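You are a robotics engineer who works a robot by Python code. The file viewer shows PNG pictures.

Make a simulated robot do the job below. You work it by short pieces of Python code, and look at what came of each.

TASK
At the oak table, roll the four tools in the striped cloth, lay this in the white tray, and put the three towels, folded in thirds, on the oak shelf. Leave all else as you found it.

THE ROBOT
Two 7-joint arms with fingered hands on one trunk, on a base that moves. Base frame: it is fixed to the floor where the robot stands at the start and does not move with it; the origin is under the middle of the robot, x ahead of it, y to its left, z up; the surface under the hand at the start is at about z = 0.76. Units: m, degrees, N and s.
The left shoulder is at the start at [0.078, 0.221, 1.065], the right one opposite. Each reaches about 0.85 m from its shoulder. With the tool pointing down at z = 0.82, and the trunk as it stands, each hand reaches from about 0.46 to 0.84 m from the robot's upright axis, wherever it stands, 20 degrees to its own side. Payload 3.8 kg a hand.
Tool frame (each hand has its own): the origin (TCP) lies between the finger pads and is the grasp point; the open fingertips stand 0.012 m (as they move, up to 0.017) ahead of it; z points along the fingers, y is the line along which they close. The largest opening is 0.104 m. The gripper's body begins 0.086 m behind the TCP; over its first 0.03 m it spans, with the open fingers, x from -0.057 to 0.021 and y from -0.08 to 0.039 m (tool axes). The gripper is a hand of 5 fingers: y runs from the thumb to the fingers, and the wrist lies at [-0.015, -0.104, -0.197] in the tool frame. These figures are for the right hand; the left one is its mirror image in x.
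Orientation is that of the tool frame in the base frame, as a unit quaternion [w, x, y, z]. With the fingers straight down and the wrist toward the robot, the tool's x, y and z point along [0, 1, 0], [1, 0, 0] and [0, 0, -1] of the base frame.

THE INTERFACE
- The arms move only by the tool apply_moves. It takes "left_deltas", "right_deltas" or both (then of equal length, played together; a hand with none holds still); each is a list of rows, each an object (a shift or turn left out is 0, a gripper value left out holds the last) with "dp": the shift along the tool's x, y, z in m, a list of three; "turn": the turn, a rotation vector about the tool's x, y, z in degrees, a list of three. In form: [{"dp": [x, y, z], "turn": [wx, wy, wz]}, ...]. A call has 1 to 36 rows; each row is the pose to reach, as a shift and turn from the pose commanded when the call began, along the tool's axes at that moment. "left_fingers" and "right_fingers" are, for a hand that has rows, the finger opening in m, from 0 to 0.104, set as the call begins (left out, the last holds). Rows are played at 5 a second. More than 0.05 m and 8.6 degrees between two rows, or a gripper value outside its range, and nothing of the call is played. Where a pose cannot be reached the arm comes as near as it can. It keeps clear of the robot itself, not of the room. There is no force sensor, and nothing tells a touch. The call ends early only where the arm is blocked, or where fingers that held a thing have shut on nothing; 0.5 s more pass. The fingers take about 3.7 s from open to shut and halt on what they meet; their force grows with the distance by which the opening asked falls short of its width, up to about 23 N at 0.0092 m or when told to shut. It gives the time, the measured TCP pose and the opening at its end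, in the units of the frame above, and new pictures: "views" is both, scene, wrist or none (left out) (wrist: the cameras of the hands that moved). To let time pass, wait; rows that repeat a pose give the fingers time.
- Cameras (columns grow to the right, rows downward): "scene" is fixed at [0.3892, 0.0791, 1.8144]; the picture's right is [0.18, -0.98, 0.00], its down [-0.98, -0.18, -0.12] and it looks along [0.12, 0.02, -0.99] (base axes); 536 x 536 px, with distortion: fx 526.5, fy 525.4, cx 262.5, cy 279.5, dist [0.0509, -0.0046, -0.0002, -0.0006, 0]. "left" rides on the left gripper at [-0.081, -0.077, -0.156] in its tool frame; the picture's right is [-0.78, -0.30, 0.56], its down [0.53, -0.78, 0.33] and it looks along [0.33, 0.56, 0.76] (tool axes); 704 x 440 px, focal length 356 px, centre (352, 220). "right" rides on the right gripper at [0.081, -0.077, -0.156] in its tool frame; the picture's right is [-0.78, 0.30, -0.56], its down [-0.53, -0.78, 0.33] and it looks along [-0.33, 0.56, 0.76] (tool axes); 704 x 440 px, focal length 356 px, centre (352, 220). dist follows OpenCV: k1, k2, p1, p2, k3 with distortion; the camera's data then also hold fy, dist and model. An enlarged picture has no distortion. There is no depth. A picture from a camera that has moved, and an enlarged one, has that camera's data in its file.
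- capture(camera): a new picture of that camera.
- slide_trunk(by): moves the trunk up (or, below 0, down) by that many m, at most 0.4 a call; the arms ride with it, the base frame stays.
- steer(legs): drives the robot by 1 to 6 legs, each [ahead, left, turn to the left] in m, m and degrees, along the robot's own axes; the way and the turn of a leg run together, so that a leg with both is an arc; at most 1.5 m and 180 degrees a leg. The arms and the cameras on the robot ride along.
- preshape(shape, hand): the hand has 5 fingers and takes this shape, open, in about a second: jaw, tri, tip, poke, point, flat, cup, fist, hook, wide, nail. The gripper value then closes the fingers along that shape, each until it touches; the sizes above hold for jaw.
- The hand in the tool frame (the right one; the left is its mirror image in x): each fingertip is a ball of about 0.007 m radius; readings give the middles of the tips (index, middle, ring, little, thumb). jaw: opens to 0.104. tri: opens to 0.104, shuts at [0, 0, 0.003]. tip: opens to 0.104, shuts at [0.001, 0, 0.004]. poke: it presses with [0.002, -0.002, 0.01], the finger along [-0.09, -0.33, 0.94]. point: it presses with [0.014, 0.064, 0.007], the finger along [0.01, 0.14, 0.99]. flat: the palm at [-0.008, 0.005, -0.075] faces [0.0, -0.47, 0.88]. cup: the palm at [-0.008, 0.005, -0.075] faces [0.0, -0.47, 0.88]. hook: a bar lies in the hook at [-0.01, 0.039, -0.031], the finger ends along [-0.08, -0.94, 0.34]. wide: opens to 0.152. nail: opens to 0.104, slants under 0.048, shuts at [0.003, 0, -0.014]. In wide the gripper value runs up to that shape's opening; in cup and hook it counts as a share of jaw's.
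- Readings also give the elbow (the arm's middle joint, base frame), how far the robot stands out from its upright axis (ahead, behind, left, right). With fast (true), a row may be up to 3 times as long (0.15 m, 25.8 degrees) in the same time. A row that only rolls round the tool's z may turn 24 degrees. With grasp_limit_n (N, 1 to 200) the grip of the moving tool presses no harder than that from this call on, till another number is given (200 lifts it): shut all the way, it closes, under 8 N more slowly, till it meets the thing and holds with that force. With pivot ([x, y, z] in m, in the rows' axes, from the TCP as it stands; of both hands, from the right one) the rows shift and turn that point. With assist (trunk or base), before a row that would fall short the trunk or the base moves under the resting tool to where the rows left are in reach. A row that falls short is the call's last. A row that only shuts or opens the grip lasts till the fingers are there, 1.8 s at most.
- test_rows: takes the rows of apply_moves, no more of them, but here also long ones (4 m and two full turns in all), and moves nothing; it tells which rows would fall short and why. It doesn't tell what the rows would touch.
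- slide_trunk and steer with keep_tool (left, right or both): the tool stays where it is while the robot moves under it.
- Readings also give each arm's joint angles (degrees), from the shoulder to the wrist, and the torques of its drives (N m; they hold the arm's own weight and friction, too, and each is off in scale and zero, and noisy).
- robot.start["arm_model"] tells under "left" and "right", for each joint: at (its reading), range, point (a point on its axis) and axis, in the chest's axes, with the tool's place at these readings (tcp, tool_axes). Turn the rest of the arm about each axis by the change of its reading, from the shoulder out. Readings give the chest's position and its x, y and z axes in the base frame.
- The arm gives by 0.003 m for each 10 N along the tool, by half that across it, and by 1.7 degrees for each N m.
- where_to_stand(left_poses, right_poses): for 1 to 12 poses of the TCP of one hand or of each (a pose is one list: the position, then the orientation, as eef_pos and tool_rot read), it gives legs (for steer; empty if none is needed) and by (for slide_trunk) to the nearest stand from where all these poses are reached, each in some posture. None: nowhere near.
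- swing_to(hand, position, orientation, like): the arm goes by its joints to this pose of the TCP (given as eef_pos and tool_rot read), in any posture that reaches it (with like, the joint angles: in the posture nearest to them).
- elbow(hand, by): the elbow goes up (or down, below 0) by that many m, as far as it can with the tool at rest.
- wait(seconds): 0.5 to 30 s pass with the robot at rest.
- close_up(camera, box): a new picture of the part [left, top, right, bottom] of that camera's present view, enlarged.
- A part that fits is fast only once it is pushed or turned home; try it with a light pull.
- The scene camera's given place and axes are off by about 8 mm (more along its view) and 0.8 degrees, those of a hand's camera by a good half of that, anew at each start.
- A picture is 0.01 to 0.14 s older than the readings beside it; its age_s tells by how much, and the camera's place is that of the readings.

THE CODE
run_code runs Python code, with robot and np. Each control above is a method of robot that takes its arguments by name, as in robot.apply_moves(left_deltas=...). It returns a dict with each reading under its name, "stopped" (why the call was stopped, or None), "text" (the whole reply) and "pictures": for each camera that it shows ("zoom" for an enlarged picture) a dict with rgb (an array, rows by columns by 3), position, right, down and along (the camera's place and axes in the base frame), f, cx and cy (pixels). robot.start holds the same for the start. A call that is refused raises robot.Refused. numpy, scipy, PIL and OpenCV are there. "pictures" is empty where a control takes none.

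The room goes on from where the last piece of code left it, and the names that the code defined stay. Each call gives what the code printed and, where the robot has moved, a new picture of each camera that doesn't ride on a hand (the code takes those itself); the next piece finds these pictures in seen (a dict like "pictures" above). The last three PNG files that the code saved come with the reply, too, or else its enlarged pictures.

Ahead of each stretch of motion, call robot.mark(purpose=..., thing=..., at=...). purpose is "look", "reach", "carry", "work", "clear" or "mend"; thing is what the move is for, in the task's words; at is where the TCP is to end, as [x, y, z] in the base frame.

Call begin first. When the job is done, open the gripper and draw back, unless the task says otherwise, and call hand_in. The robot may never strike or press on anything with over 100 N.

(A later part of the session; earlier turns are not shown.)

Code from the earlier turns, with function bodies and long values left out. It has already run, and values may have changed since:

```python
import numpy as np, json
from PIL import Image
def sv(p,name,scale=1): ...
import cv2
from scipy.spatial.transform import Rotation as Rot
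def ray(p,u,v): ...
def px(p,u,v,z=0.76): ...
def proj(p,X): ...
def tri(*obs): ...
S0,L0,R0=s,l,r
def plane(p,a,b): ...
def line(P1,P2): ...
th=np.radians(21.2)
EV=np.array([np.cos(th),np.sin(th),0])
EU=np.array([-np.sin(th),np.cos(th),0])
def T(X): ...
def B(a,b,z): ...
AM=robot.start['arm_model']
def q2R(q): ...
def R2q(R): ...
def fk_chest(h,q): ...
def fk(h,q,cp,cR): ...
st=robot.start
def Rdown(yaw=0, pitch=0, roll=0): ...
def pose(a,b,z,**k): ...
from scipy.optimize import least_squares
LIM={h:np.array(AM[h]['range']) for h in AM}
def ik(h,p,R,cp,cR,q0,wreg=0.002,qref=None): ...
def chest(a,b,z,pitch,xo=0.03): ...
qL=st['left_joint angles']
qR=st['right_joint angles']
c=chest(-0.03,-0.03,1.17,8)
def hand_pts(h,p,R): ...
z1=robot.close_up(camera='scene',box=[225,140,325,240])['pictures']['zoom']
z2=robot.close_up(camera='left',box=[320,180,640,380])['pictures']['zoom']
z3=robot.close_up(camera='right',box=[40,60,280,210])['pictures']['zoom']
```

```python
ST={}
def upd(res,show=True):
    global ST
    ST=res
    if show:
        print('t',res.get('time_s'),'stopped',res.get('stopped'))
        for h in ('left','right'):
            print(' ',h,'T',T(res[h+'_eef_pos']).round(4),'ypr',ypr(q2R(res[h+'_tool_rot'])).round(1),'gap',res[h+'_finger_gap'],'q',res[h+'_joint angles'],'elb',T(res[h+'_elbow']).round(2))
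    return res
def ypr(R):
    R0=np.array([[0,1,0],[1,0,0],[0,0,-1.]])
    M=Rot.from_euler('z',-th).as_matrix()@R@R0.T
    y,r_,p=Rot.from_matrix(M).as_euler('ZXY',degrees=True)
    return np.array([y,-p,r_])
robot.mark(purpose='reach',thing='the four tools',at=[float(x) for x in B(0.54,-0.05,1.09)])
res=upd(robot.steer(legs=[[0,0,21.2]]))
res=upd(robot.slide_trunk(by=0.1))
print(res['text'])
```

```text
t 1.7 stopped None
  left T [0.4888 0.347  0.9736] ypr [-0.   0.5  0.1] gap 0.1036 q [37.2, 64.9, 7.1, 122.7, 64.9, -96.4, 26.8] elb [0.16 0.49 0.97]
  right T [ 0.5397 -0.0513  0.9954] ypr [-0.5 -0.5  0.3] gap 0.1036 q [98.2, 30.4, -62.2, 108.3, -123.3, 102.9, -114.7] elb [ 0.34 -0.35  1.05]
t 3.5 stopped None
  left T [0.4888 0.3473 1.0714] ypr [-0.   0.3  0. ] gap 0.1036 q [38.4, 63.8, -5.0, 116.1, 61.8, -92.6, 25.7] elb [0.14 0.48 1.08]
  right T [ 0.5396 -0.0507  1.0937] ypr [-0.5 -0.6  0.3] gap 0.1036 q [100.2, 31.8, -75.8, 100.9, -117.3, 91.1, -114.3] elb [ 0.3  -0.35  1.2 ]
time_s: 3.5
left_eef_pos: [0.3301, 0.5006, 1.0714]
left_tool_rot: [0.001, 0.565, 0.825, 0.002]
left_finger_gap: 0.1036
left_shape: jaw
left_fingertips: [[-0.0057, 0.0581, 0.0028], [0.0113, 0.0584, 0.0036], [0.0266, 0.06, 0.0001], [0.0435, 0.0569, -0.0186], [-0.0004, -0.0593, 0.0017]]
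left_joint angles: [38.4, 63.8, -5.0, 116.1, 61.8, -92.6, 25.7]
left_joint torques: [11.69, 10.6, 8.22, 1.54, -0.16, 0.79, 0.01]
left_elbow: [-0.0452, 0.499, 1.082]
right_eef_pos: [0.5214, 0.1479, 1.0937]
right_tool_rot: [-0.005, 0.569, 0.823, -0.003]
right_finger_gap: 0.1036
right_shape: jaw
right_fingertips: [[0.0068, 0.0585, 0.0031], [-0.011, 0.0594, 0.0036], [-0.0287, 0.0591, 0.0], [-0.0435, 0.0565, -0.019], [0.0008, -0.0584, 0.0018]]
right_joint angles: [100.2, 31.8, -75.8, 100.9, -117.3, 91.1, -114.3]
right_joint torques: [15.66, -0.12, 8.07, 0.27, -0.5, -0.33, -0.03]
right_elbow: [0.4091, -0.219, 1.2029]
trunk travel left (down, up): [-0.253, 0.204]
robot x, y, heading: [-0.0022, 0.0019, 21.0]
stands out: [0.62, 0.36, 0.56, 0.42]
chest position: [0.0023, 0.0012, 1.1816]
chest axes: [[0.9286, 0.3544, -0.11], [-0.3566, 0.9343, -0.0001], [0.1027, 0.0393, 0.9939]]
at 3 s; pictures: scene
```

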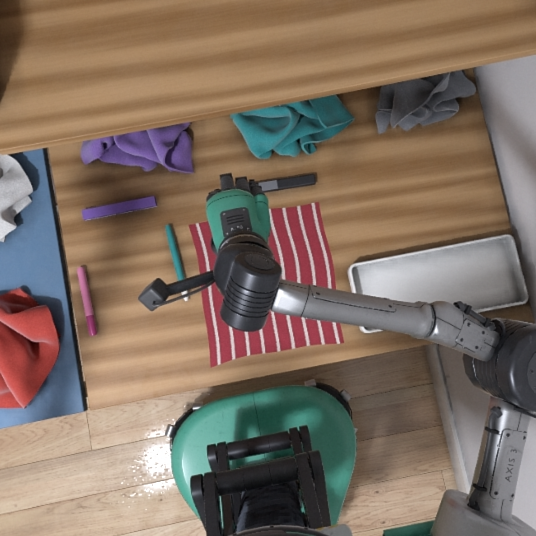

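```python
def cap(c): return robot.capture(camera=c)['pictures'][c]
def zoom(c,box): return robot.close_up(camera=c,box=[int(x) for x in box])['pictures']['zoom']
S1=cap('scene');L1=cap('left');R1=cap('right');ST1=ST
sv(L1,'l.png',1.5);sv(R1,'r.png',1.5)
Z1=zoom('scene',[60,185,220,345]);sv(Z1,'z1.png',2)
```

```text
at 3 s; pictures: l.png, r.png, z1.png
```

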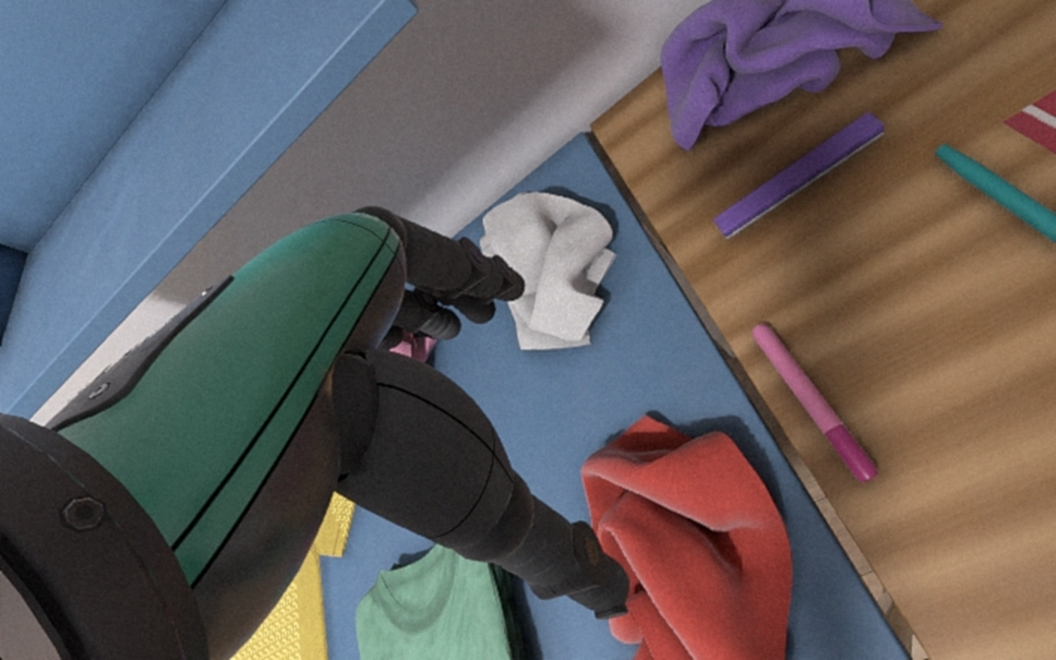

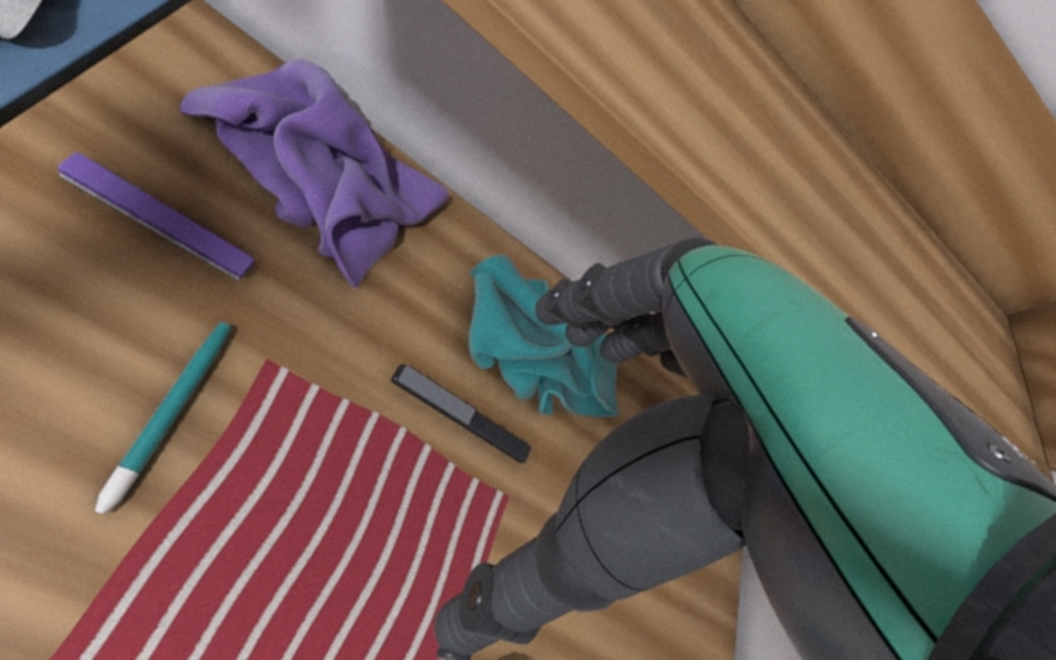

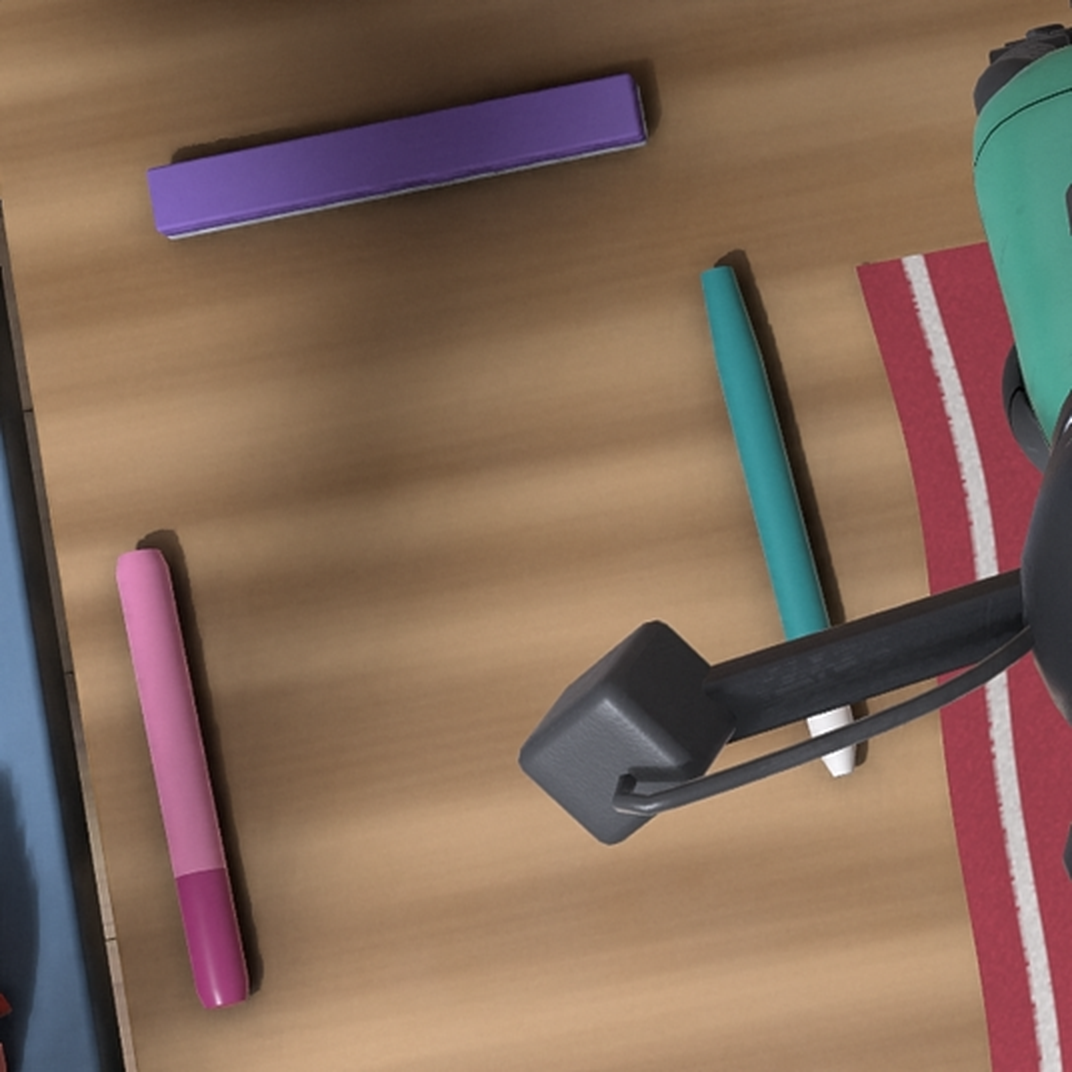

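```python
def strip(p): return {k:v for k,v in p.items() if k!='rgb'}
OBS=[]  # (name, camkind, pic, u, v, standidx)
def ob(name,kind,p,u,v,sc,stand=1): OBS.append((name,kind,strip(p),u/sc+(0.5/sc-0.5),v/sc+(0.5/sc-0.5),stand))
zL0,zR0,zS0=z2,z3,z1
for n,p,u,v,sc in (('cFL',Z1,857,265,2),('cFR',zS0,752,496,1.5),('tealE',Z1,717,269,2),('tealT',Z1,844,773,2),('gNM',zS0,425,387,1.5),('gFM',zS0,414,320,1.5),('gNL',zS0,95,439,1.5),('gFL',zS0,85,371,1.5),('pFR',Z1,630,74,2),('pFL',Z1,148,170,2),('pinkF',Z1,140,551,2),('pinkN',Z1,226,1003,2),('purC',S0,386,346,2),('pNRb',Z1,647,144,2),('pNLb',Z1,168,239,2)): ob(n,'scene',p,u,v,sc,0)
for n,p,u,v in (('cFL',zL0,574,68),('tealE',zL0,467,157),('tealT',zL0,1003,480),('pFR',zL0,304,85),('purC',L0,658,208),('gFL',L0,773,139),('gNL',L0,793,146),('gNM',L0,876,46),('pNRb',zL0,352,124),('pNLb',zL0,96,441)): ob(n,'left',p,u,v,1.5,0)
for n,p,u,v in (('cFR',zR0,838,628),('gNM',zR0,561,385),('gFM',zR0,577,329),('gNL',zR0,143,251),('gFL',zR0,168,189)): ob(n,'right',p,u,v,1.5,0)
for n,u,v in (('cFL',1003,122),('tealE',942,151),('pFR',868,112),('pFL',715,219),('pinkF',760,328),('pinkN',868,476),('purC',942,26),('pNRb',884,131),('pNLb',727,239)): ob(n,'left',L1,u,v,1.5,1)
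for n,u,v in (('cFL',267,360),('cFR',508,497),('tealE',225,328),('tealT',102,508),('gNM',467,424),('gFM',476,408),('gNL',398,382),('gFL',409,366),('pFR',255,260),('pFL',77,153),('purC',356,288),('pNRb',239,280),('pNLb',59,175)): ob(n,'right',R1,u,v,1.5,1)
ZP={'cFL':(0.001,0.0005),'cFR':(0.001,0.0005),'pNRb':(0.0005,0.001),'pNLb':(0.0005,0.001),'tealE':(0.007,0.001),'tealT':(0.007,0.001),'pinkF':(0.008,0.001),'pinkN':(0.008,0.001)}
CAL={k:np.zeros(6) for k in ('scene','left','right')}
def corr(p,x):
    A=np.array([p['right'],p['down'],p['along']]).T
    A2=A@Rot.from_rotvec(x[3:]).as_matrix()
    q=dict(p);q['position']=np.array(p['position'])+A@x[:3];q['right'],q['down'],q['along']=A2.T
    return q
def BA(verbose=True):
    global PTS,ZT
    names=sorted({o[0] for o in OBS});kinds=['scene','left','right']
    keys=sorted({(o[1],tuple(np.round(o[2]['position'],3))) for o in OBS if o[1]!='scene'})
    X0=[]
    for n in names:
        o=[o for o in OBS if o[0]==n][-1];X0.append(px(o[2],o[3],o[4],0.765))
    nk=len(keys)
    x0=np.r_[np.zeros(18),np.zeros(3),0.76,np.zeros(6*nk),np.ravel(X0)]
    def f(x,ret=False):
        cal={k:x[6*i:6*i+6] for i,k in enumerate(kinds)};bs=x[18:21];zt=x[21];pe=x[22:22+6*nk].reshape(-1,6);P=dict(zip(names,x[22+6*nk:].reshape(-1,3)))
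        r=[]
        for n,k,p,u,v,sd in OBS:
            X=P[n].copy();c=cal[k].copy()
            if k!='scene':
                c=c+pe[keys.index((k,tuple(np.round(p['position'],3))))]
                if sd==0: X=Rot.from_euler('z',bs[2]).apply(X)+[bs[0],bs[1],0]
            sig=0.7*max(1,p['f']/600)
            r+=list((proj(corr(p,c),X)-[u,v])/sig)
        no=len(r)
        r+=list(cal['scene']/[.008,.008,.012,.012,.012,.012])
        for k in ('left','right'): r+=list(cal[k]/[.004,.004,.005,.007,.007,.007])
        r+=list(bs/[.003,.003,.006]);r.append((zt-0.76)/0.005)
        r+=list((pe/[.0015,.0015,.0015,.003,.003,.003]).ravel())
        for n,(m,sg) in ZP.items():
            if n in P:r.append((P[n][2]-zt-m)/sg)
        if ret:return cal,bs,zt,P,np.array(r[:no]),pe
        return np.array(r)
    sol=least_squares(f,x0,loss='soft_l1',x_scale=0.01)
    cal,bs,ZT,PTS,rr,pe=f(sol.x,True);CAL.update(cal)
    if verbose:
        for k in cal:print(k,(cal[k][:3]*1000).round(1),np.degrees(cal[k][3:]).round(2))
        print('base',bs,'ZT',ZT,'rms',np.sqrt((rr**2).mean()))
        for n in names:print(n,T(PTS[n]).round(4))
        for o,e in zip(OBS,rr.reshape(-1,2)):
            if np.abs(e).max()>2.5:print('  out',o[0],o[1],e)
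BA()
def C(p,k): return corr(p,CAL[k])
```

```text
scene [-0.   2.7 -4.7] [-0.54 -0.09  0.78]
left [4.1 3.7 0.2] [-0.48  0.08  0.79]
right [ 0.9 -7.2  1. ] [ 0.31  0.42 -0.16]
base [-0.0004 -0.0003  0.0019] ZT 0.761682565637428 rms 0.7452686413295716
cFL [0.6423 0.0389 0.7626]
cFR [ 0.6368 -0.2303  0.7627]
gFL [ 0.6979 -0.07    0.7757]
gFM [ 0.6962 -0.1544  0.7735]
gNL [ 0.6804 -0.0696  0.7759]
gNM [ 0.6785 -0.1537  0.7744]
pFL [0.711  0.2428 0.7753]
pFR [0.713  0.0947 0.7721]
pNLb [0.6933 0.244  0.7623]
pNRb [0.6932 0.0953 0.7625]
pinkF [0.5974 0.2655 0.7696]
pinkN [0.4609 0.2632 0.7696]
purC [0.7472 0.0097 0.7665]
tealE [0.6478 0.0811 0.7685]
tealT [0.4908 0.0702 0.7688]
  out tealT right [-0.1283  3.9095]
  out gFL right [-2.5665  0.1941]
at 3 s; pictures: none, as the robot has not moved
```

```python
def chestnow(): return np.array(ST['chest position']),np.array(ST['chest axes']).T
c=chestnow()
NAT=[34,31,-44,103,14,-74,47]
qRn=ST['right_joint angles']
for (a,b,z) in ((0.37,-0.21,0.775),(0.62,-0.21,0.775),(0.688,-0.15,0.775),(0.435,-0.43,0.79),(0.45,-0.12,0.775),(0.55,0.05,0.775),(0.5,-0.12,1.0)):
    out=[]
    for yaw,pitch in ((0,0),(0,30),(45,0),(90,0),(-45,0)):
        o=''
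        for seed in (qRn,NAT):
            q,e,m,P=ik('right',B(a,b,z),Rdown(yaw,pitch),*c,seed)
            o+=('X ' if e>0.002 else '%d(%.2f) '%(m,T(P[3])[1]))
        out.append('y%d p%d: '%(yaw,pitch)+o)
    print((a,b,z),' | '.join(out))
```

```text
(0.37, -0.21, 0.775) y0 p0: X 11(-0.47)  | y0 p30: X 13(-0.46)  | y45 p0: 6(-0.50) 19(-0.50)  | y90 p0: X 35(-0.47)  | y-45 p0: 14(-0.44) 16(-0.24) 
(0.62, -0.21, 0.775) y0 p0: 30(-0.39) 52(-0.35)  | y0 p30: X 48(-0.34)  | y45 p0: X 52(-0.35)  | y90 p0: X X  | y-45 p0: 33(-0.33) 31(-0.27) 
(0.688, -0.15, 0.775) y0 p0: 41(-0.30) 34(-0.26)  | y0 p30: X 36(-0.28)  | y45 p0: X 21(-0.24)  | y90 p0: X X  | y-45 p0: 25(-0.21) 20(-0.19) 
(0.435, -0.43, 0.79) y0 p0: 34(-0.51) 35(-0.51)  | y0 p30: X 29(-0.45)  | y45 p0: X 54(-0.49)  | y90 p0: X 28(-0.47)  | y-45 p0: 14(-0.51) 30(-0.48) 
(0.45, -0.12, 0.775) y0 p0: 7(-0.42) 27(-0.38)  | y0 p30: X 25(-0.35)  | y45 p0: 23(-0.45) 33(-0.43)  | y90 p0: X 47(-0.40)  | y-45 p0: 27(-0.34) 19(-0.20) 
(0.55, 0.05, 0.775) y0 p0: 27(-0.24) 27(-0.22)  | y0 p30: 0(-0.18) 28(-0.22)  | y45 p0: 25(-0.28) 36(-0.26)  | y90 p0: X 26(-0.22)  | y-45 p0: 13(-0.15) 13(-0.15) 
(0.5, -0.12, 1.0) y0 p0: 24(-0.43) 24(-0.42)  | y0 p30: X 8(-0.37)  | y45 p0: 2(-0.45) 32(-0.43)  | y90 p0: X 31(-0.40)  | y-45 p0: 21(-0.35) 16(-0.36)
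at 3 s; pictures: none, as the robot has not moved
```

```python
q1,e,m,P=ik('right',B(0.48,-0.17,1.03),Rdown(),*c,NAT);print(q1,e,m)
mx=0
for t in np.linspace(0,1,21):
    q=np.array(qRn)*(1-t)+q1*t;p,R,P,A=fk('right',q,*c);H=np.array([T(x) for x in hand_pts('right',p,R)]);mx=max(mx,H[:,0].max())
print('max a',mx)
def mark(purpose,thing,a,b,z): robot.mark(purpose=purpose,thing=thing,at=[round(float(x),4) for x in B(a,b,z)])
mark('reach','black tool',0.48,-0.17,1.03)
try:
    res=upd(robot.swing_to(hand='right',position=[float(x) for x in B(0.48,-0.17,1.03)],orientation=R2q(Rdown()),like=[float(x) for x in q1]))
except robot.Refused as ex: print('refused',ex)
```

```text
[ 79.6471  58.3607 -62.8966 124.9388  57.2957 -87.715   60.3194] 3.063273081777098e-16 19.0612335056162
max a 0.6429625301620084
t 7.9 stopped None
  left T [0.4885 0.3476 1.0732] ypr [-0.   0.4  0. ] gap 0.1036 q [38.9, 63.8, -5.0, 116.1, 62.0, -92.9, 25.7] elb [0.14 0.48 1.08]
  right T [ 0.4797 -0.1699  1.0299] ypr [-0.  -0.1  0.1] gap 0.104 q [77.5, 57.6, -60.2, 124.9, 56.7, -89.0, 59.6] elb [ 0.21 -0.45  1.13]
at 8 s; pictures: scene
```

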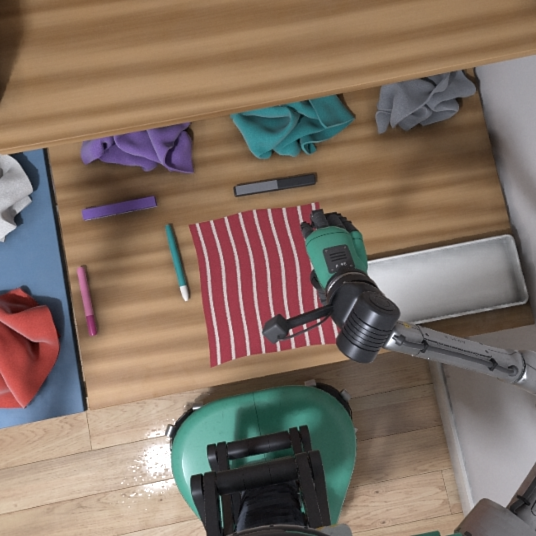

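```python
from scipy.interpolate import PchipInterpolator
CMD={}
def meas(h): return np.r_[T(ST[h+'_eef_pos']),ypr(q2R(ST[h+'_tool_rot']))]
def sync(h): CMD[h]=meas(h)
sync('left');CMD['right']=np.array([0.48,-0.17,1.03,0,0,0.])
def full(w,prev):
    w=list(w);return np.array(w+list(prev[len(w):]),float)
def PR(w): return B(*w[:3]),Rdown(*w[3:])
def seglen(a,b,v,w):
    return max(np.linalg.norm(a[:3]-b[:3])/v,np.degrees(Rot.from_matrix(PR(a)[1].T@PR(b)[1]).magnitude())/w,1e-3)
def plan(L=None,R=None,v=0.2,w=38,hold=0,pre=0,lock=False,ease=0.3,n=None):
    W={}
    for h,ws in (('left',L),('right',R)):
        if ws is None:continue
        if np.isscalar(ws[0]):ws=[ws]
        pts=[CMD[h].copy()]
        for x in ws:pts.append(full(x,pts[-1]))
        W[h]=np.array(pts)
    D={h:np.array([seglen(P[i],P[i+1],v,w) for i in range(len(P)-1)]) for h,P in W.items()}
    if lock and len(W)==2:
        d=np.maximum(D['left'],D['right']);D={'left':d,'right':d}
    Tt=max(d.sum() for d in D.values())
    N=n or max(1,int(np.ceil((Tt+ease)/0.2)))
    while True:
        t=np.arange(1,N+1)/N
        e=min(0.5,ease/(N*0.2)) if ease>0 else 0
        if e>0:
            vm=1/(1-e);s_=np.where(t<e,vm*t*t/(2*e),np.where(t>1-e,1-vm*(1-t)**2/(2*e),vm*(t-e/2)))
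        else:s_=t
        out={};ok=True
        for h,P in W.items():
            k=np.r_[0,np.cumsum(D[h])];k/=k[-1]
            Q=PchipInterpolator(k,P)(s_) if len(P)>2 else P[0]+s_[:,None]*(P[1]-P[0])
            Q[-1]=P[-1]
            A=np.vstack([P[:1],Q])
            if max(seglen(A[i],A[i+1],0.049,8.4) for i in range(N))>1:ok=False
            out[h]=np.vstack([np.repeat(P[:1],pre,0),Q,np.repeat(P[-1:],hold,0)])
        if ok:return out
        N+=1
def rows(h,Q):
    p0,R0_=PR(CMD[h]);o=[]
    for w in Q:
        p,R_=PR(w);o.append({'dp':[float(x) for x in R0_.T@(p-p0)],'turn':[float(x) for x in np.degrees(Rot.from_matrix(R0_.T@R_).as_rotvec())]})
    return o
HP=np.array([[0,0.07,0.0,.01],[0,-0.066,0.0,.01],[-0.045,0.066,-0.02,.012],[0.081,-0.077,-0.156,.028],[0.04,-0.09,-0.16,.015],[0,0.04,-0.08,.025],[-0.035,0.04,-0.08,.025],[-0.015,-0.02,-0.11,.045],[-0.015,-0.065,-0.145,.042],[-0.015,-0.104,-0.197,.055],[0,-0.05,-0.06,.02]])
def spheres(h,w):
    p,R_=PR(w);pts=HP[:,:3]*[1 if h=='right' else -1,1,1]
    return np.array([T(x) for x in p+pts@R_.T]),HP[:,3]
def boxd(X,lo,hi): return np.linalg.norm(np.maximum(np.maximum(np.array(lo)-X,X-np.array(hi)),0),axis=1)
def clear(out):
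    N=len(next(iter(out.values())));m=dict(shelf=9,wall=9,hands=9)
    for i in range(N):
        S={h:spheres(h,out[h][i] if h in out else CMD[h]) for h in ('left','right')}
        for h in out:
            X,r_=S[h]
            m['shelf']=min(m['shelf'],(boxd(X,[0.705,-0.62,1.083],[0.95,0.31,1.107])-r_).min(),(boxd(X,[0.70,0.30,1.0],[0.95,1.2,1.25])-r_).min())
            m['wall']=min(m['wall'],(X[:,1]+0.615-r_).min(),(0.93-X[:,0]-r_).min())
        d=np.linalg.norm(S['left'][0][:,None]-S['right'][0][None],axis=2)-S['left'][1][:,None]-S['right'][1][None]
        m['hands']=min(m['hands'],d.min())
    return {k:round(float(x),3) for k,x in m.items()}
def test(L=None,R=None,**k):
    out=plan(L,R,**k);print(len(next(iter(out.values()))),'rows',clear(out))
    for h in out:
        if len(out[h])>36: out[h]=out[h][np.linspace(0,len(out[h])-1,36).round().astype(int)]
    t=robot.test_rows(**{h+'_deltas':rows(h,Q) for h,Q in out.items()});print(t['text']);return t
def go(L=None,R=None,lf=None,rf=None,lim=None,views=None,force=False,fast=False,**k):
    out=plan(L,R,**k);cl=clear(out)
    if min(cl.values())<0.003 and not force: raise RuntimeError('clearance %s'%cl)
    N=len(next(iter(out.values())))
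    for i0 in range(0,N,36):
        kw={h+'_deltas':rows(h,Q[i0:i0+36]) for h,Q in out.items()}
        if lf is not None:kw['left_fingers']=lf
        if rf is not None:kw['right_fingers']=rf
        if lim is not None:kw['grasp_limit_n']=lim
        if views:kw['views']=views
        res=robot.apply_moves(**kw);upd(res,False)
        for h,Q in out.items():CMD[h]=Q[i0:i0+36][-1].copy()
        if res['stopped']:
            print('STOPPED',res['stopped'])
            for h in out:sync(h)
            break
    for h in out:
        m=meas(h);print('  %s t=%.1f rows %d'%(h[0],res['time_s'],N),m[:3].round(4),m[3:].round(1),'err',((m-CMD[h])[:3]*1000).round(1),'gap',res[h+'_finger_gap'],'elb',T(res[h+'_elbow']).round(2))
    if res['stopped']: raise RuntimeError(res['text'])
    return res
def stay(h): return [tuple(CMD[h])]
def tips(h):
    p=np.array(ST[h+'_eef_pos']);R_=q2R(ST[h+'_tool_rot']);return np.array([T(p+R_@np.array(t)) for t in ST[h+'_fingertips']])
test(L=[(0.529,0.262,0.86,-89,0,0)],R=[(0.60,-0.155,0.92,0,0,0),(0.688,-0.146,0.85,-1,0,0)])
```

```text
14 rows {'shelf': 0.071, 'wall': 0.162, 'hands': 0.245}
every row is in reach
left fingertips at the last pose, as now bent (base frame): [[0.415, 0.38, 0.858], [0.431, 0.385, 0.857], [0.446, 0.39, 0.861], [0.46, 0.399, 0.88], [0.376, 0.49, 0.859]]
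right fingertips at the last pose, as now bent (base frame): [[0.747, 0.138, 0.847], [0.753, 0.123, 0.846], [0.759, 0.107, 0.85], [0.763, 0.092, 0.869], [0.639, 0.092, 0.848]]
at 8 s; pictures: scene
```

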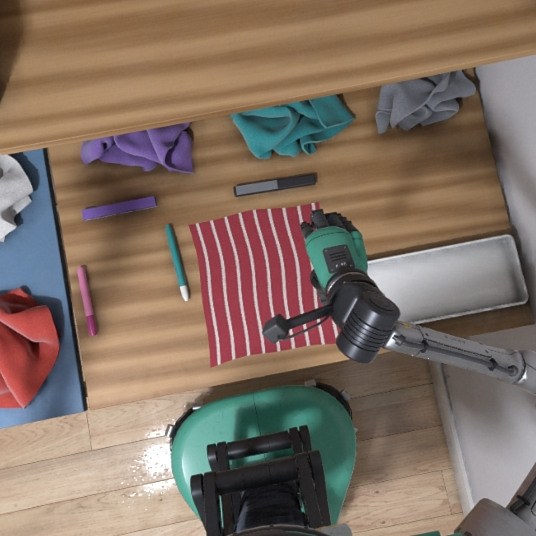

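```python
mark('reach','black tool and pink pen',0.688,-0.146,0.82)
res=go(L=[(0.52,0.275,0.92,-60,0,0),(0.527,0.264,0.82,-89,0,0)],R=[(0.61,-0.155,0.92,0,0,0),(0.688,-0.146,0.82,-1,0,0)],lf=0.04,rf=0.046)
L2=cap('left');R2=cap('right');ST2=ST
from PIL import ImageDraw
def draw(p,kind,pts,name,sc=1.5,labels=None):
    im=Image.fromarray(p['rgb']).resize((int(p['rgb'].shape[1]*sc),int(p['rgb'].shape[0]*sc)),Image.LANCZOS);d=ImageDraw.Draw(im)
    q=C(p,kind)
    for i,X in enumerate(pts):
        u,v=(proj(q,X)+0.5)*sc-0.5
        d.line([u-5,v,u+5,v],fill=(255,255,0));d.line([u,v-5,u,v+5],fill=(255,255,0))
        if labels:d.text((u+5,v+3),str(labels[i]),fill=(255,255,0))
    im.save(name)
draw(L2,'left',list(PTS.values())+[B(*t) for t in tips('left')],'l.png')
draw(R2,'right',list(PTS.values())+[B(*t) for t in tips('right')],'r.png')
print(ST['left_fingertips'],ST['right_fingertips'],ST['chest position'])
```

```text
l t=11.2 rows 14 [0.5274 0.2641 0.8205] [-89.2   0.1  -0.1] err [0.4 0.1 0.5] gap 0.04 elb [0.21 0.39 1.01]
  r t=11.2 rows 14 [ 0.688  -0.1454  0.8204] [-1.  -0.1  0.2] err [-0.   0.6  0.4] gap 0.046 elb [ 0.3  -0.31  1.06]
[[-0.0064, 0.0264, 0.0037], [0.0105, 0.0268, 0.0034], [0.0272, 0.028, 0.0003], [0.0416, 0.0302, -0.0128], [-0.0003, -0.028, 0.0026]] [[0.0057, 0.0297, 0.0044], [-0.0106, 0.0302, 0.0035], [-0.0268, 0.0297, 0.0003], [-0.0434, 0.0325, -0.0116], [-0.0004, -0.0308, 0.0032]] [0.0024, 0.001, 1.1805]
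at 11 s; pictures: scene, l.png, r.png
```

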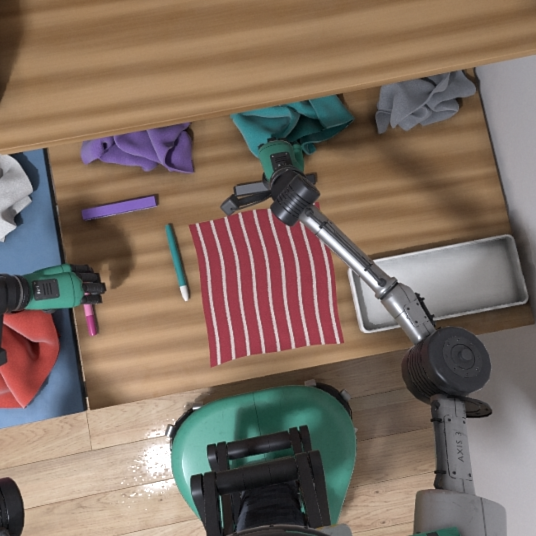

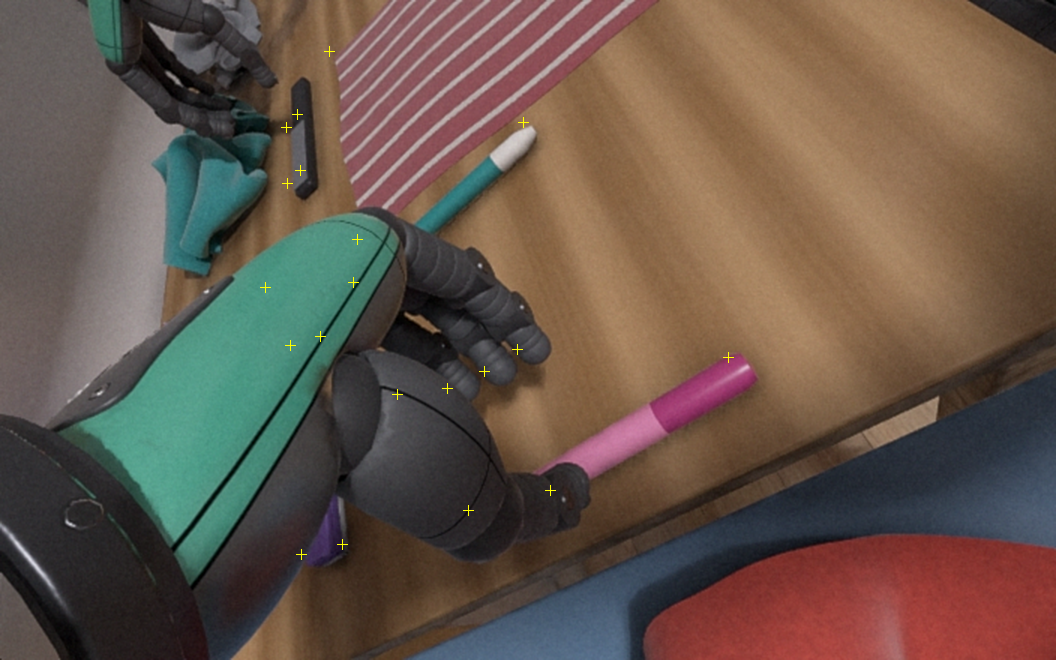

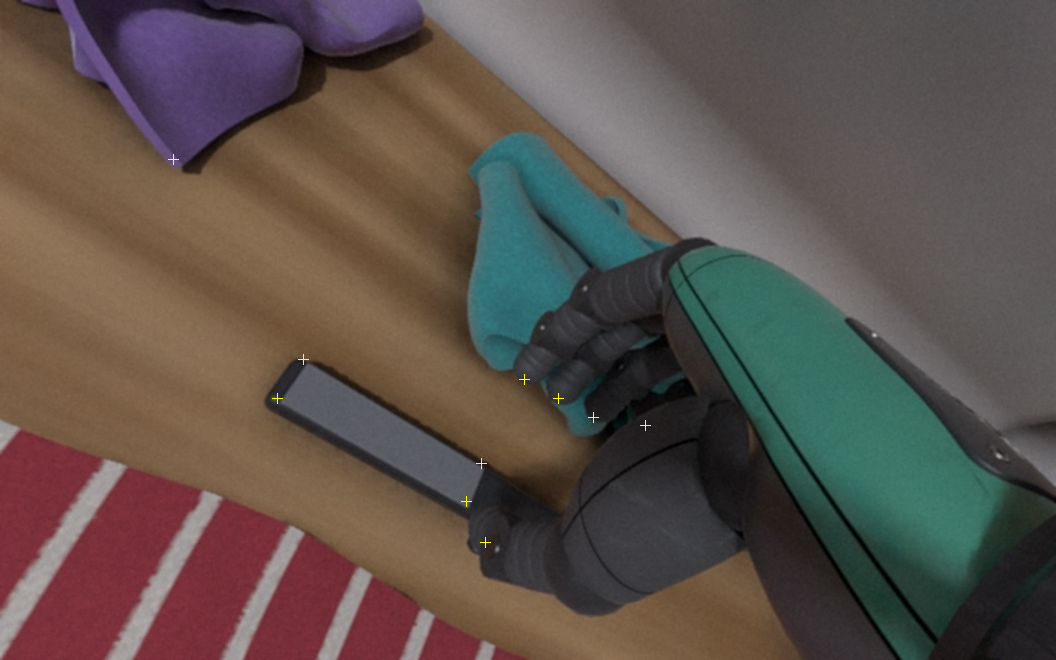

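```python
zL2=zoom('left',[260,190,516,350]);sv(zL2,'z1.png',1.5)
zR2=zoom('right',[170,220,426,380]);sv(zR2,'z2.png',1.5)
zL2b=zoom('left',[150,20,406,180]);sv(zL2b,'z3.png',1.5)
```

```text
at 11 s; pictures: z1.png, z2.png, z3.png
```

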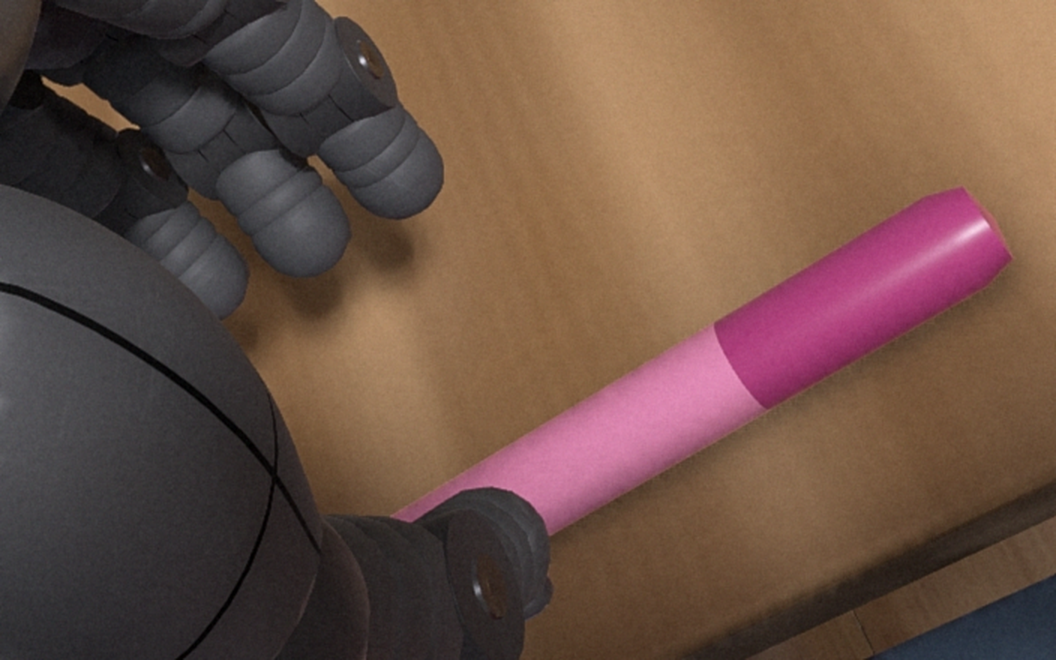

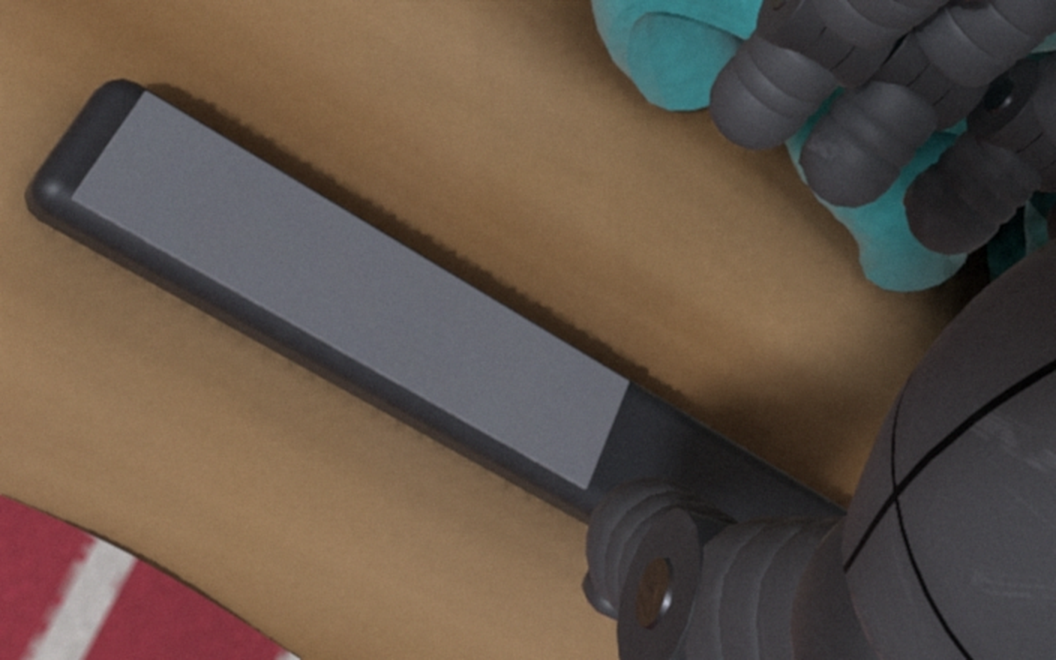

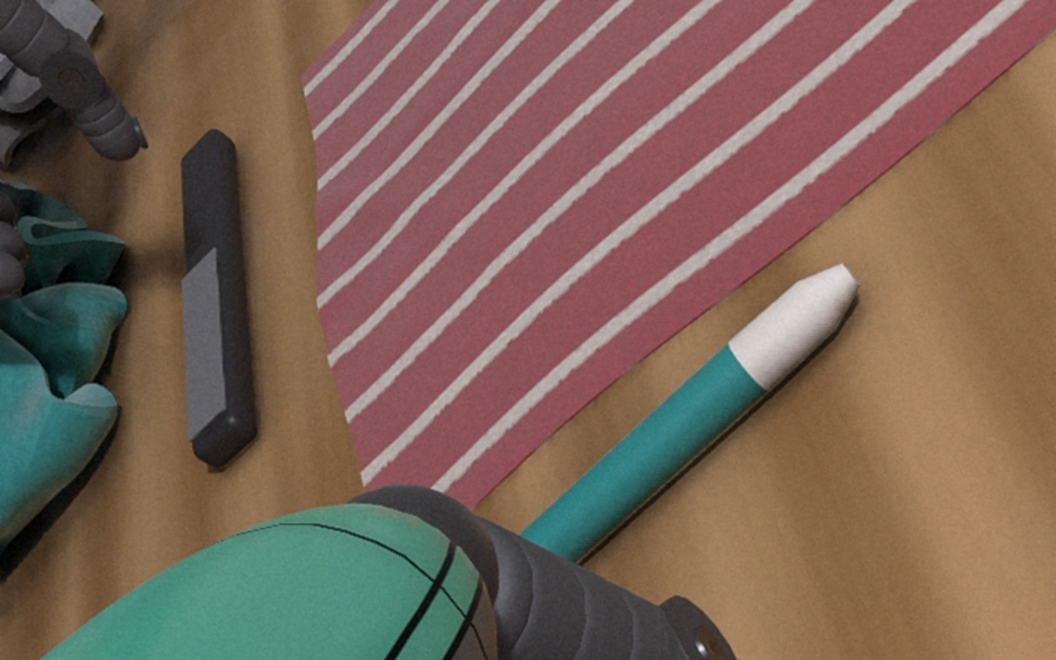

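```python
KN=[]
def tipw(st,h,i): return np.array(st[h+'_eef_pos'])+q2R(st[h+'_tool_rot'])@np.array(st[h+'_fingertips'][i])
def kn(kind,p,X,u,v,sc,sig): KN.append((kind,strip(p),X,u/sc+(0.5/sc-0.5),v/sc+(0.5/sc-0.5),sig))
for i,(u,v) in enumerate(((395,170),(299,230),(203,280))): kn('left',zL2,tipw(ST2,'left',i),u,v,1.5,5)
for i,(u,v) in enumerate(((757,102),(847,160),(950,210))): kn('right',zR2,tipw(ST2,'right',i),u,v,1.5,5)
kn('left',zL2b,tipw(ST2,'right',4),118,138,1.5,8)
for n,p,u,v in (('pinkN',zL2,989,222),('tealT',zL2b,852,274),('cFR',zL2b,302,77),('gNM',zL2b,216,247),('gFM',zL2b,183,279),('gNL',zL2b,224,407),('gFL',zL2b,191,439)): ob(n,'left',p,u,v,1.5,1)
for n,p,u,v in (('gFL',zR2,146,91),('gNL',zR2,72,198),('gFM',zR2,630,380),('gNM',zR2,586,489),('purC',R2,180,167)): ob(n,'right',p,u,v,1.5,1)
def BA(verbose=True):
    global PTS,ZT,PE
    names=sorted({o[0] for o in OBS});kinds=['scene','left','right']
    keys=sorted({(o[1],tuple(np.round(o[2]['position'],3))) for o in OBS if o[1]!='scene'})
    X0=[]
    for n in names:
        o=[o for o in OBS if o[0]==n][-1];X0.append(px(o[2],o[3],o[4],0.765))
    nk=len(keys)
    x0=np.r_[np.zeros(18),np.zeros(3),0.76,np.zeros(6*nk),np.ravel(X0)]
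    def f(x,ret=False):
        cal={k:x[6*i:6*i+6] for i,k in enumerate(kinds)};bs=x[18:21];zt=x[21];pe=x[22:22+6*nk].reshape(-1,6);P=dict(zip(names,x[22+6*nk:].reshape(-1,3)))
        r=[]
        for n,k,p,u,v,sd in OBS:
            X=P[n].copy();c=cal[k].copy()
            if k!='scene':
                c=c+pe[keys.index((k,tuple(np.round(p['position'],3))))]
                if sd==0: X=Rot.from_euler('z',bs[2]).apply(X)+[bs[0],bs[1],0]
            sig=0.7*max(1,p['f']/600)
            r+=list((proj(corr(p,c),X)-[u,v])/sig)
        no=len(r)
        rk=[]
        for k,p,X,u,v,sig in KN: rk+=list((proj(corr(p,cal[k]),X)-[u,v])/sig)
        r+=rk
        r+=list(cal['scene']/[.008,.008,.012,.012,.012,.012])
        for k in ('left','right'): r+=list(cal[k]/[.004,.004,.005,.007,.007,.007])
        r+=list(bs/[.003,.003,.006]);r.append((zt-0.76)/0.005)
        r+=list((pe/[.002,.002,.002,.004,.004,.004]).ravel())
        for n,(m,sg) in ZP.items():
            if n in P:r.append((P[n][2]-zt-m)/sg)
        if ret:return cal,bs,zt,P,np.array(r[:no]),pe,np.array(rk)
        return np.array(r)
    sol=least_squares(f,x0,loss='soft_l1',f_scale=2,x_scale=0.01)
    cal,bs,ZT,PTS,rr,pe,rk=f(sol.x,True);CAL.update(cal);PE=dict(zip(keys,pe))
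    if verbose:
        for k in cal:print(k,(cal[k][:3]*1000).round(1),np.degrees(cal[k][3:]).round(2))
        print('base',bs,'ZT',ZT,'rms',np.sqrt((rr**2).mean()),'known',rk.round(1))
        for k,e in PE.items():print(k[0],T(k[1]).round(2),(e[:3]*1000).round(1),np.degrees(e[3:]).round(2))
        for n in names:print(n,T(PTS[n]).round(4))
        for o,e in zip(OBS,rr.reshape(-1,2)):
            if np.abs(e).max()>2.5:print('  out',o[0],o[1],e)
BA()
def loc(p,kind,u,v,z,sc=1.5): return T(px(C(p,kind),u/sc+(0.5/sc-0.5),v/sc+(0.5/sc-0.5),z))
print('pink',loc(zL2,'left',989,222,ZT+.0075),loc(zL2,'left',740,365,ZT+.0075),loc(zL2,'left',560,480,ZT+.0075))
print('black',[loc(zR2,'right',u,v,ZT+.013) for u,v in ((146,91),(72,198),(630,380),(586,489))])
```

```text
scene [ 0.6  4.3 -9.5] [-0.68 -0.2   1.28]
left [-2.   5.7 -0.7] [-0.14  0.26  1.29]
right [-1.1 -4.  -1.8] [0.2  0.37 0.29]
base [0.0008 0.0011 0.0025] ZT 0.7605252770732452 rms 0.7029938459627658 known [-0.5  0.1 -0.1  0.2 -0.7 -0.   0.1  0.7  0.3 -0.1 -0.7  0.2  1.2 -1. ]
left [0.41 0.27 1.23] [ 1.3  0.6 -0.1] [-0.23  0.05 -0.  ]
left [0.45 0.34 0.98] [ 0.3 -0.7 -0.4] [0.27 0.05 0.14]
left [0.48 0.1  1.13] [1.9 1.1 0.6] [-0.11  0.11 -0.02]
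right [0.47 0.03 1.25] [ 0.9 -1.4 -0.8] [0.07 0.15 0.02]
right [ 0.44 -0.14  1.15] [-0.2 -0.4  0.8] [-0.03  0.04  0.12]
right [ 0.61 -0.06  0.98] [ 0.3 -2.3 -0.3] [ 0.16 -0.01 -0.07]
cFL [0.6404 0.0405 0.7615]
cFR [ 0.6324 -0.2296  0.7614]
gFL [ 0.6956 -0.0696  0.7748]
gFM [ 0.6918 -0.154   0.7744]
gNL [ 0.6781 -0.0688  0.7747]
gNM [ 0.6741 -0.153   0.7743]
pFL [0.7113 0.2452 0.7745]
pFR [0.7121 0.0961 0.7711]
pNLb [0.6937 0.2466 0.7612]
pNRb [0.6922 0.0968 0.7616]
pinkF [0.5974 0.2691 0.7684]
pinkN [0.4596 0.2678 0.7686]
purC [0.7459 0.01   0.7646]
tealE [0.6464 0.083  0.7674]
tealT [0.4885 0.0736 0.7674]
  out tealT right [-0.4636  3.232 ]
pink [0.4609 0.2685 0.768 ] [0.5016 0.2688 0.768 ] [0.5354 0.2707 0.768 ]
black [array([ 0.6936, -0.0709,  0.7735]), array([ 0.676 , -0.07  ,  0.7735]), array([ 0.6894, -0.155 ,  0.7735]), array([ 0.6715, -0.1541,  0.7735])]
at 11 s; pictures: none, as the robot has not moved
```

```python
mark('reach','black tool and pink pen',0.6815,-0.151,0.7728)
res=go(L=[(0.528,0.2692,0.795,-88.5,0,0),(0.528,0.2695,0.772,-88.5,0,0)],R=[(0.682,-0.151,0.795,-3,0,0),(0.6815,-0.151,0.7728,-3,0,0)],v=0.08)
print(ST['left_fingertips'],ST['right_fingertips'])
res=go(L=stay('left'),R=stay('right'),lf=0.0,rf=0.0,lim=10,n=1)
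print(ST['left_fingertips'],ST['right_fingertips'])
sv(cap('left'),'l.png',1.5);sv(cap('right'),'r.png',1.5)
```

```text
l t=12.7 rows 5 [0.5285 0.2692 0.774 ] [-88.4   0.1  -0.1] err [ 0.5 -0.3  2. ] gap 0.04 elb [0.21 0.38 1.  ]
  r t=12.7 rows 5 [ 0.681  -0.1511  0.772 ] [-2.8 -0.1  0.1] err [-0.5 -0.1 -0.8] gap 0.046 elb [ 0.29 -0.3   1.05]
[[-0.0055, 0.0262, 0.0037], [0.0105, 0.0268, 0.0034], [0.0272, 0.028, 0.0003], [0.0416, 0.0302, -0.0128], [-0.0003, -0.028, 0.0026]] [[0.0057, 0.0297, 0.0044], [-0.0106, 0.0302, 0.0035], [-0.0268, 0.0297, 0.0003], [-0.0434, 0.0325, -0.0116], [-0.0004, -0.0308, 0.0032]]
  l t=15.0 rows 1 [0.5287 0.2689 0.7748] [-88.4   0.2  -0. ] err [ 0.7 -0.6  2.8] gap 0.0072 elb [0.21 0.38 1.  ]
  r t=15.0 rows 1 [ 0.6811 -0.1511  0.7725] [-2.8 -0.1  0.1] err [-0.4 -0.1 -0.3] gap 0.0164 elb [ 0.29 -0.3   1.05]
[[-0.0056, 0.0102, 0.0054], [0.0109, 0.0088, 0.0038], [0.0275, 0.0066, 0.0002], [0.0429, 0.0052, -0.0116], [-0.0012, -0.0162, 0.0037]] [[0.0058, 0.0133, 0.0032], [-0.0115, 0.0114, 0.0035], [-0.0288, 0.0101, -0.0003], [-0.0431, 0.0093, -0.0123], [0.001, -0.019, 0.0032]]
at 15 s; pictures: scene, l.png, r.png
```

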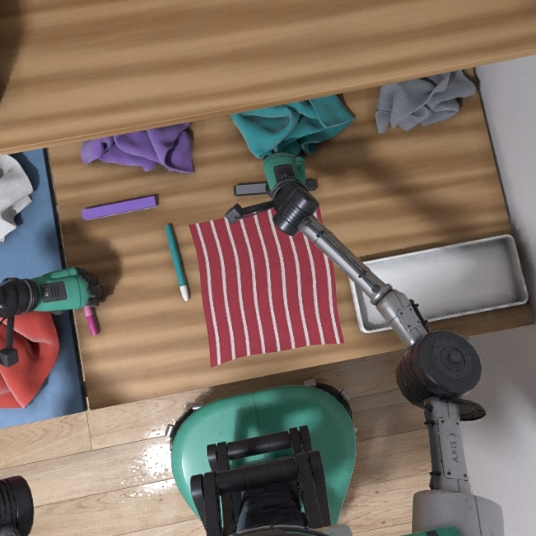

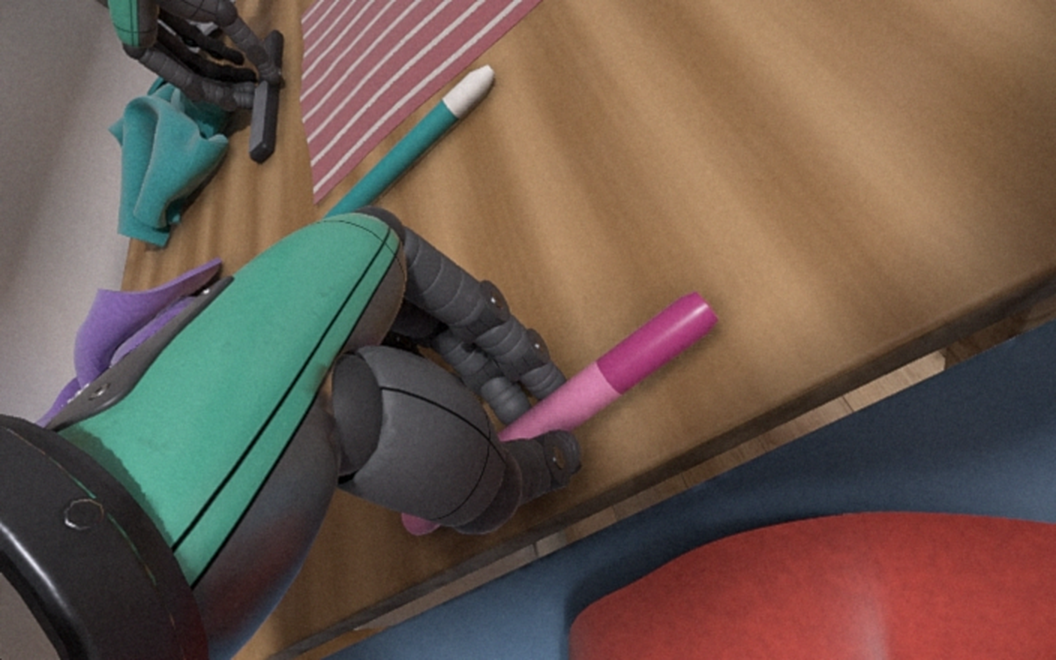

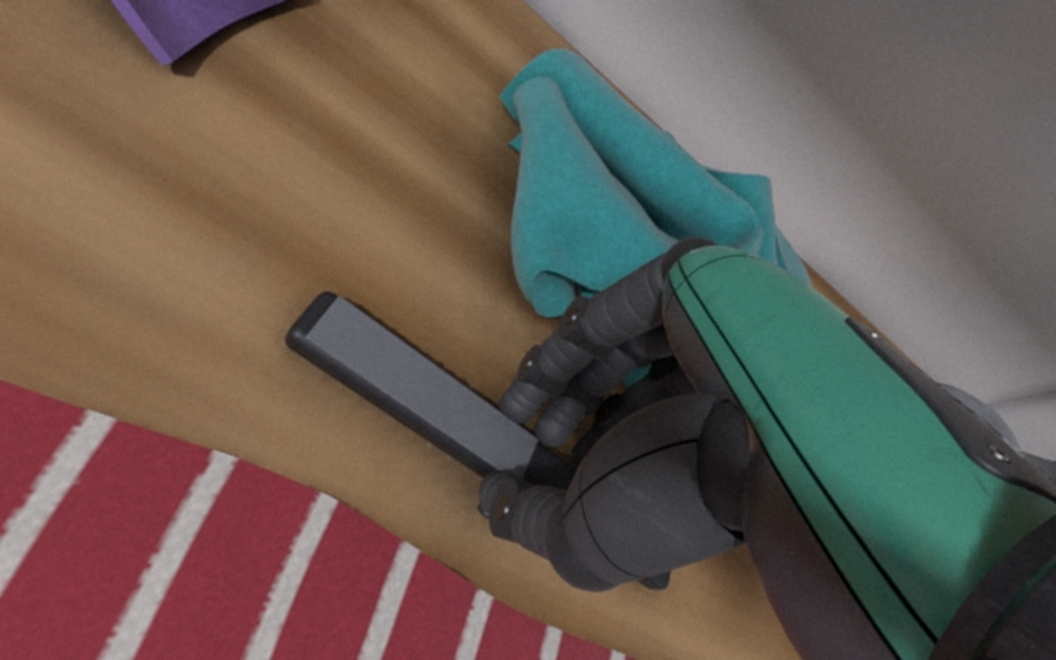

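```python
L3=cap('left');R3=cap('right')
a1=loc(L3,'left',708,304,0.770);a2=loc(L3,'left',412,523,0.770);a3=loc(L3,'left',606,378,0.770)
print('pink',a1,a2,a3,'dir',np.degrees(np.arctan2((a2-a1)[1],(a2-a1)[0])),'mid',(a1+a2)/2)
g=[loc(R3,'right',u,v,ZT+.0138) for u,v in ((336,297),(306,336),(536,439),(522,480))];print(g)
d=g[0]-g[2];print('black dir',np.degrees(np.arctan2(d[1],d[0])))
def mask_outline(p,kind,m,z,step=1):
    cs,_=cv2.findContours(m.astype(np.uint8),cv2.RETR_EXTERNAL,cv2.CHAIN_APPROX_NONE)
    c_=max(cs,key=cv2.contourArea)[:,0]
    q=C(p,kind);return np.array([T(px(q,u,v,z)) for u,v in c_[::step]])
# rectified top view
def top(p,kind,a0,a1,b0,b1,z=0.762,res=0.001,name=None,grid=0.05,ret=False):
    q=C(p,kind);A,Bq=np.meshgrid(np.arange(a1,a0,-res),np.arange(b1,b0,-res),indexing='ij')
    X=A[...,None]*EV+Bq[...,None]*EU+np.array([0,0,z])-q['position']
    zc=X@q['along'];x=X@q['right']/zc;y=X@q['down']/zc
    if q.get('dist') is not None:
        k1,k2,p1,p2,k3=q['dist'];r2=x*x+y*y;k=1+k1*r2+k2*r2*r2
        x,y=x*k+2*p1*x*y+p2*(r2+2*x*x), y*k+p1*(r2+2*y*y)+2*p2*x*y
    U=(q['f']*x+q['cx']).astype(np.float32);V=(q.get('fy',q['f'])*y+q['cy']).astype(np.float32);U[zc<0]=-10
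    img=cv2.remap(p['rgb'],U,V,cv2.INTER_CUBIC)
    im=Image.fromarray(img);d=ImageDraw.Draw(im,'RGBA')
    if grid:
        for a in np.arange(np.ceil(a0/grid)*grid,a1,grid):
            v=(a1-a)/res;d.line([0,v,im.width,v],fill=(255,255,0,70));d.text((2,v+1),'%.2f'%a,fill=(255,255,0,255))
        for b in np.arange(np.ceil(b0/grid)*grid,b1,grid):
            u=(b1-b)/res;d.line([u,0,u,im.height],fill=(255,255,0,70));d.text((u+2,2),'%.2f'%b,fill=(255,255,0,255))
    if name:im.save(name)
    if ret:return img
top(S0,'scene',0.3,0.95,-0.65,0.35,name='t.png')
top(seen['scene'],'scene',0.3,0.6,-0.65,-0.2,z=0.79,res=0.0005,name='t2.png')
```

```text
pink [0.46   0.2654 0.77  ] [0.5995 0.2794 0.77  ] [0.5014 0.2691 0.77  ] dir 5.73072915335313 mid [0.5298 0.2724 0.77  ]
[array([ 0.6938, -0.0712,  0.7743]), array([ 0.6777, -0.0695,  0.7743]), array([ 0.6833, -0.1539,  0.7743]), array([ 0.6675, -0.1527,  0.7743])]
black dir 82.73779867442276
at 15 s; pictures: t.png, t2.png
```

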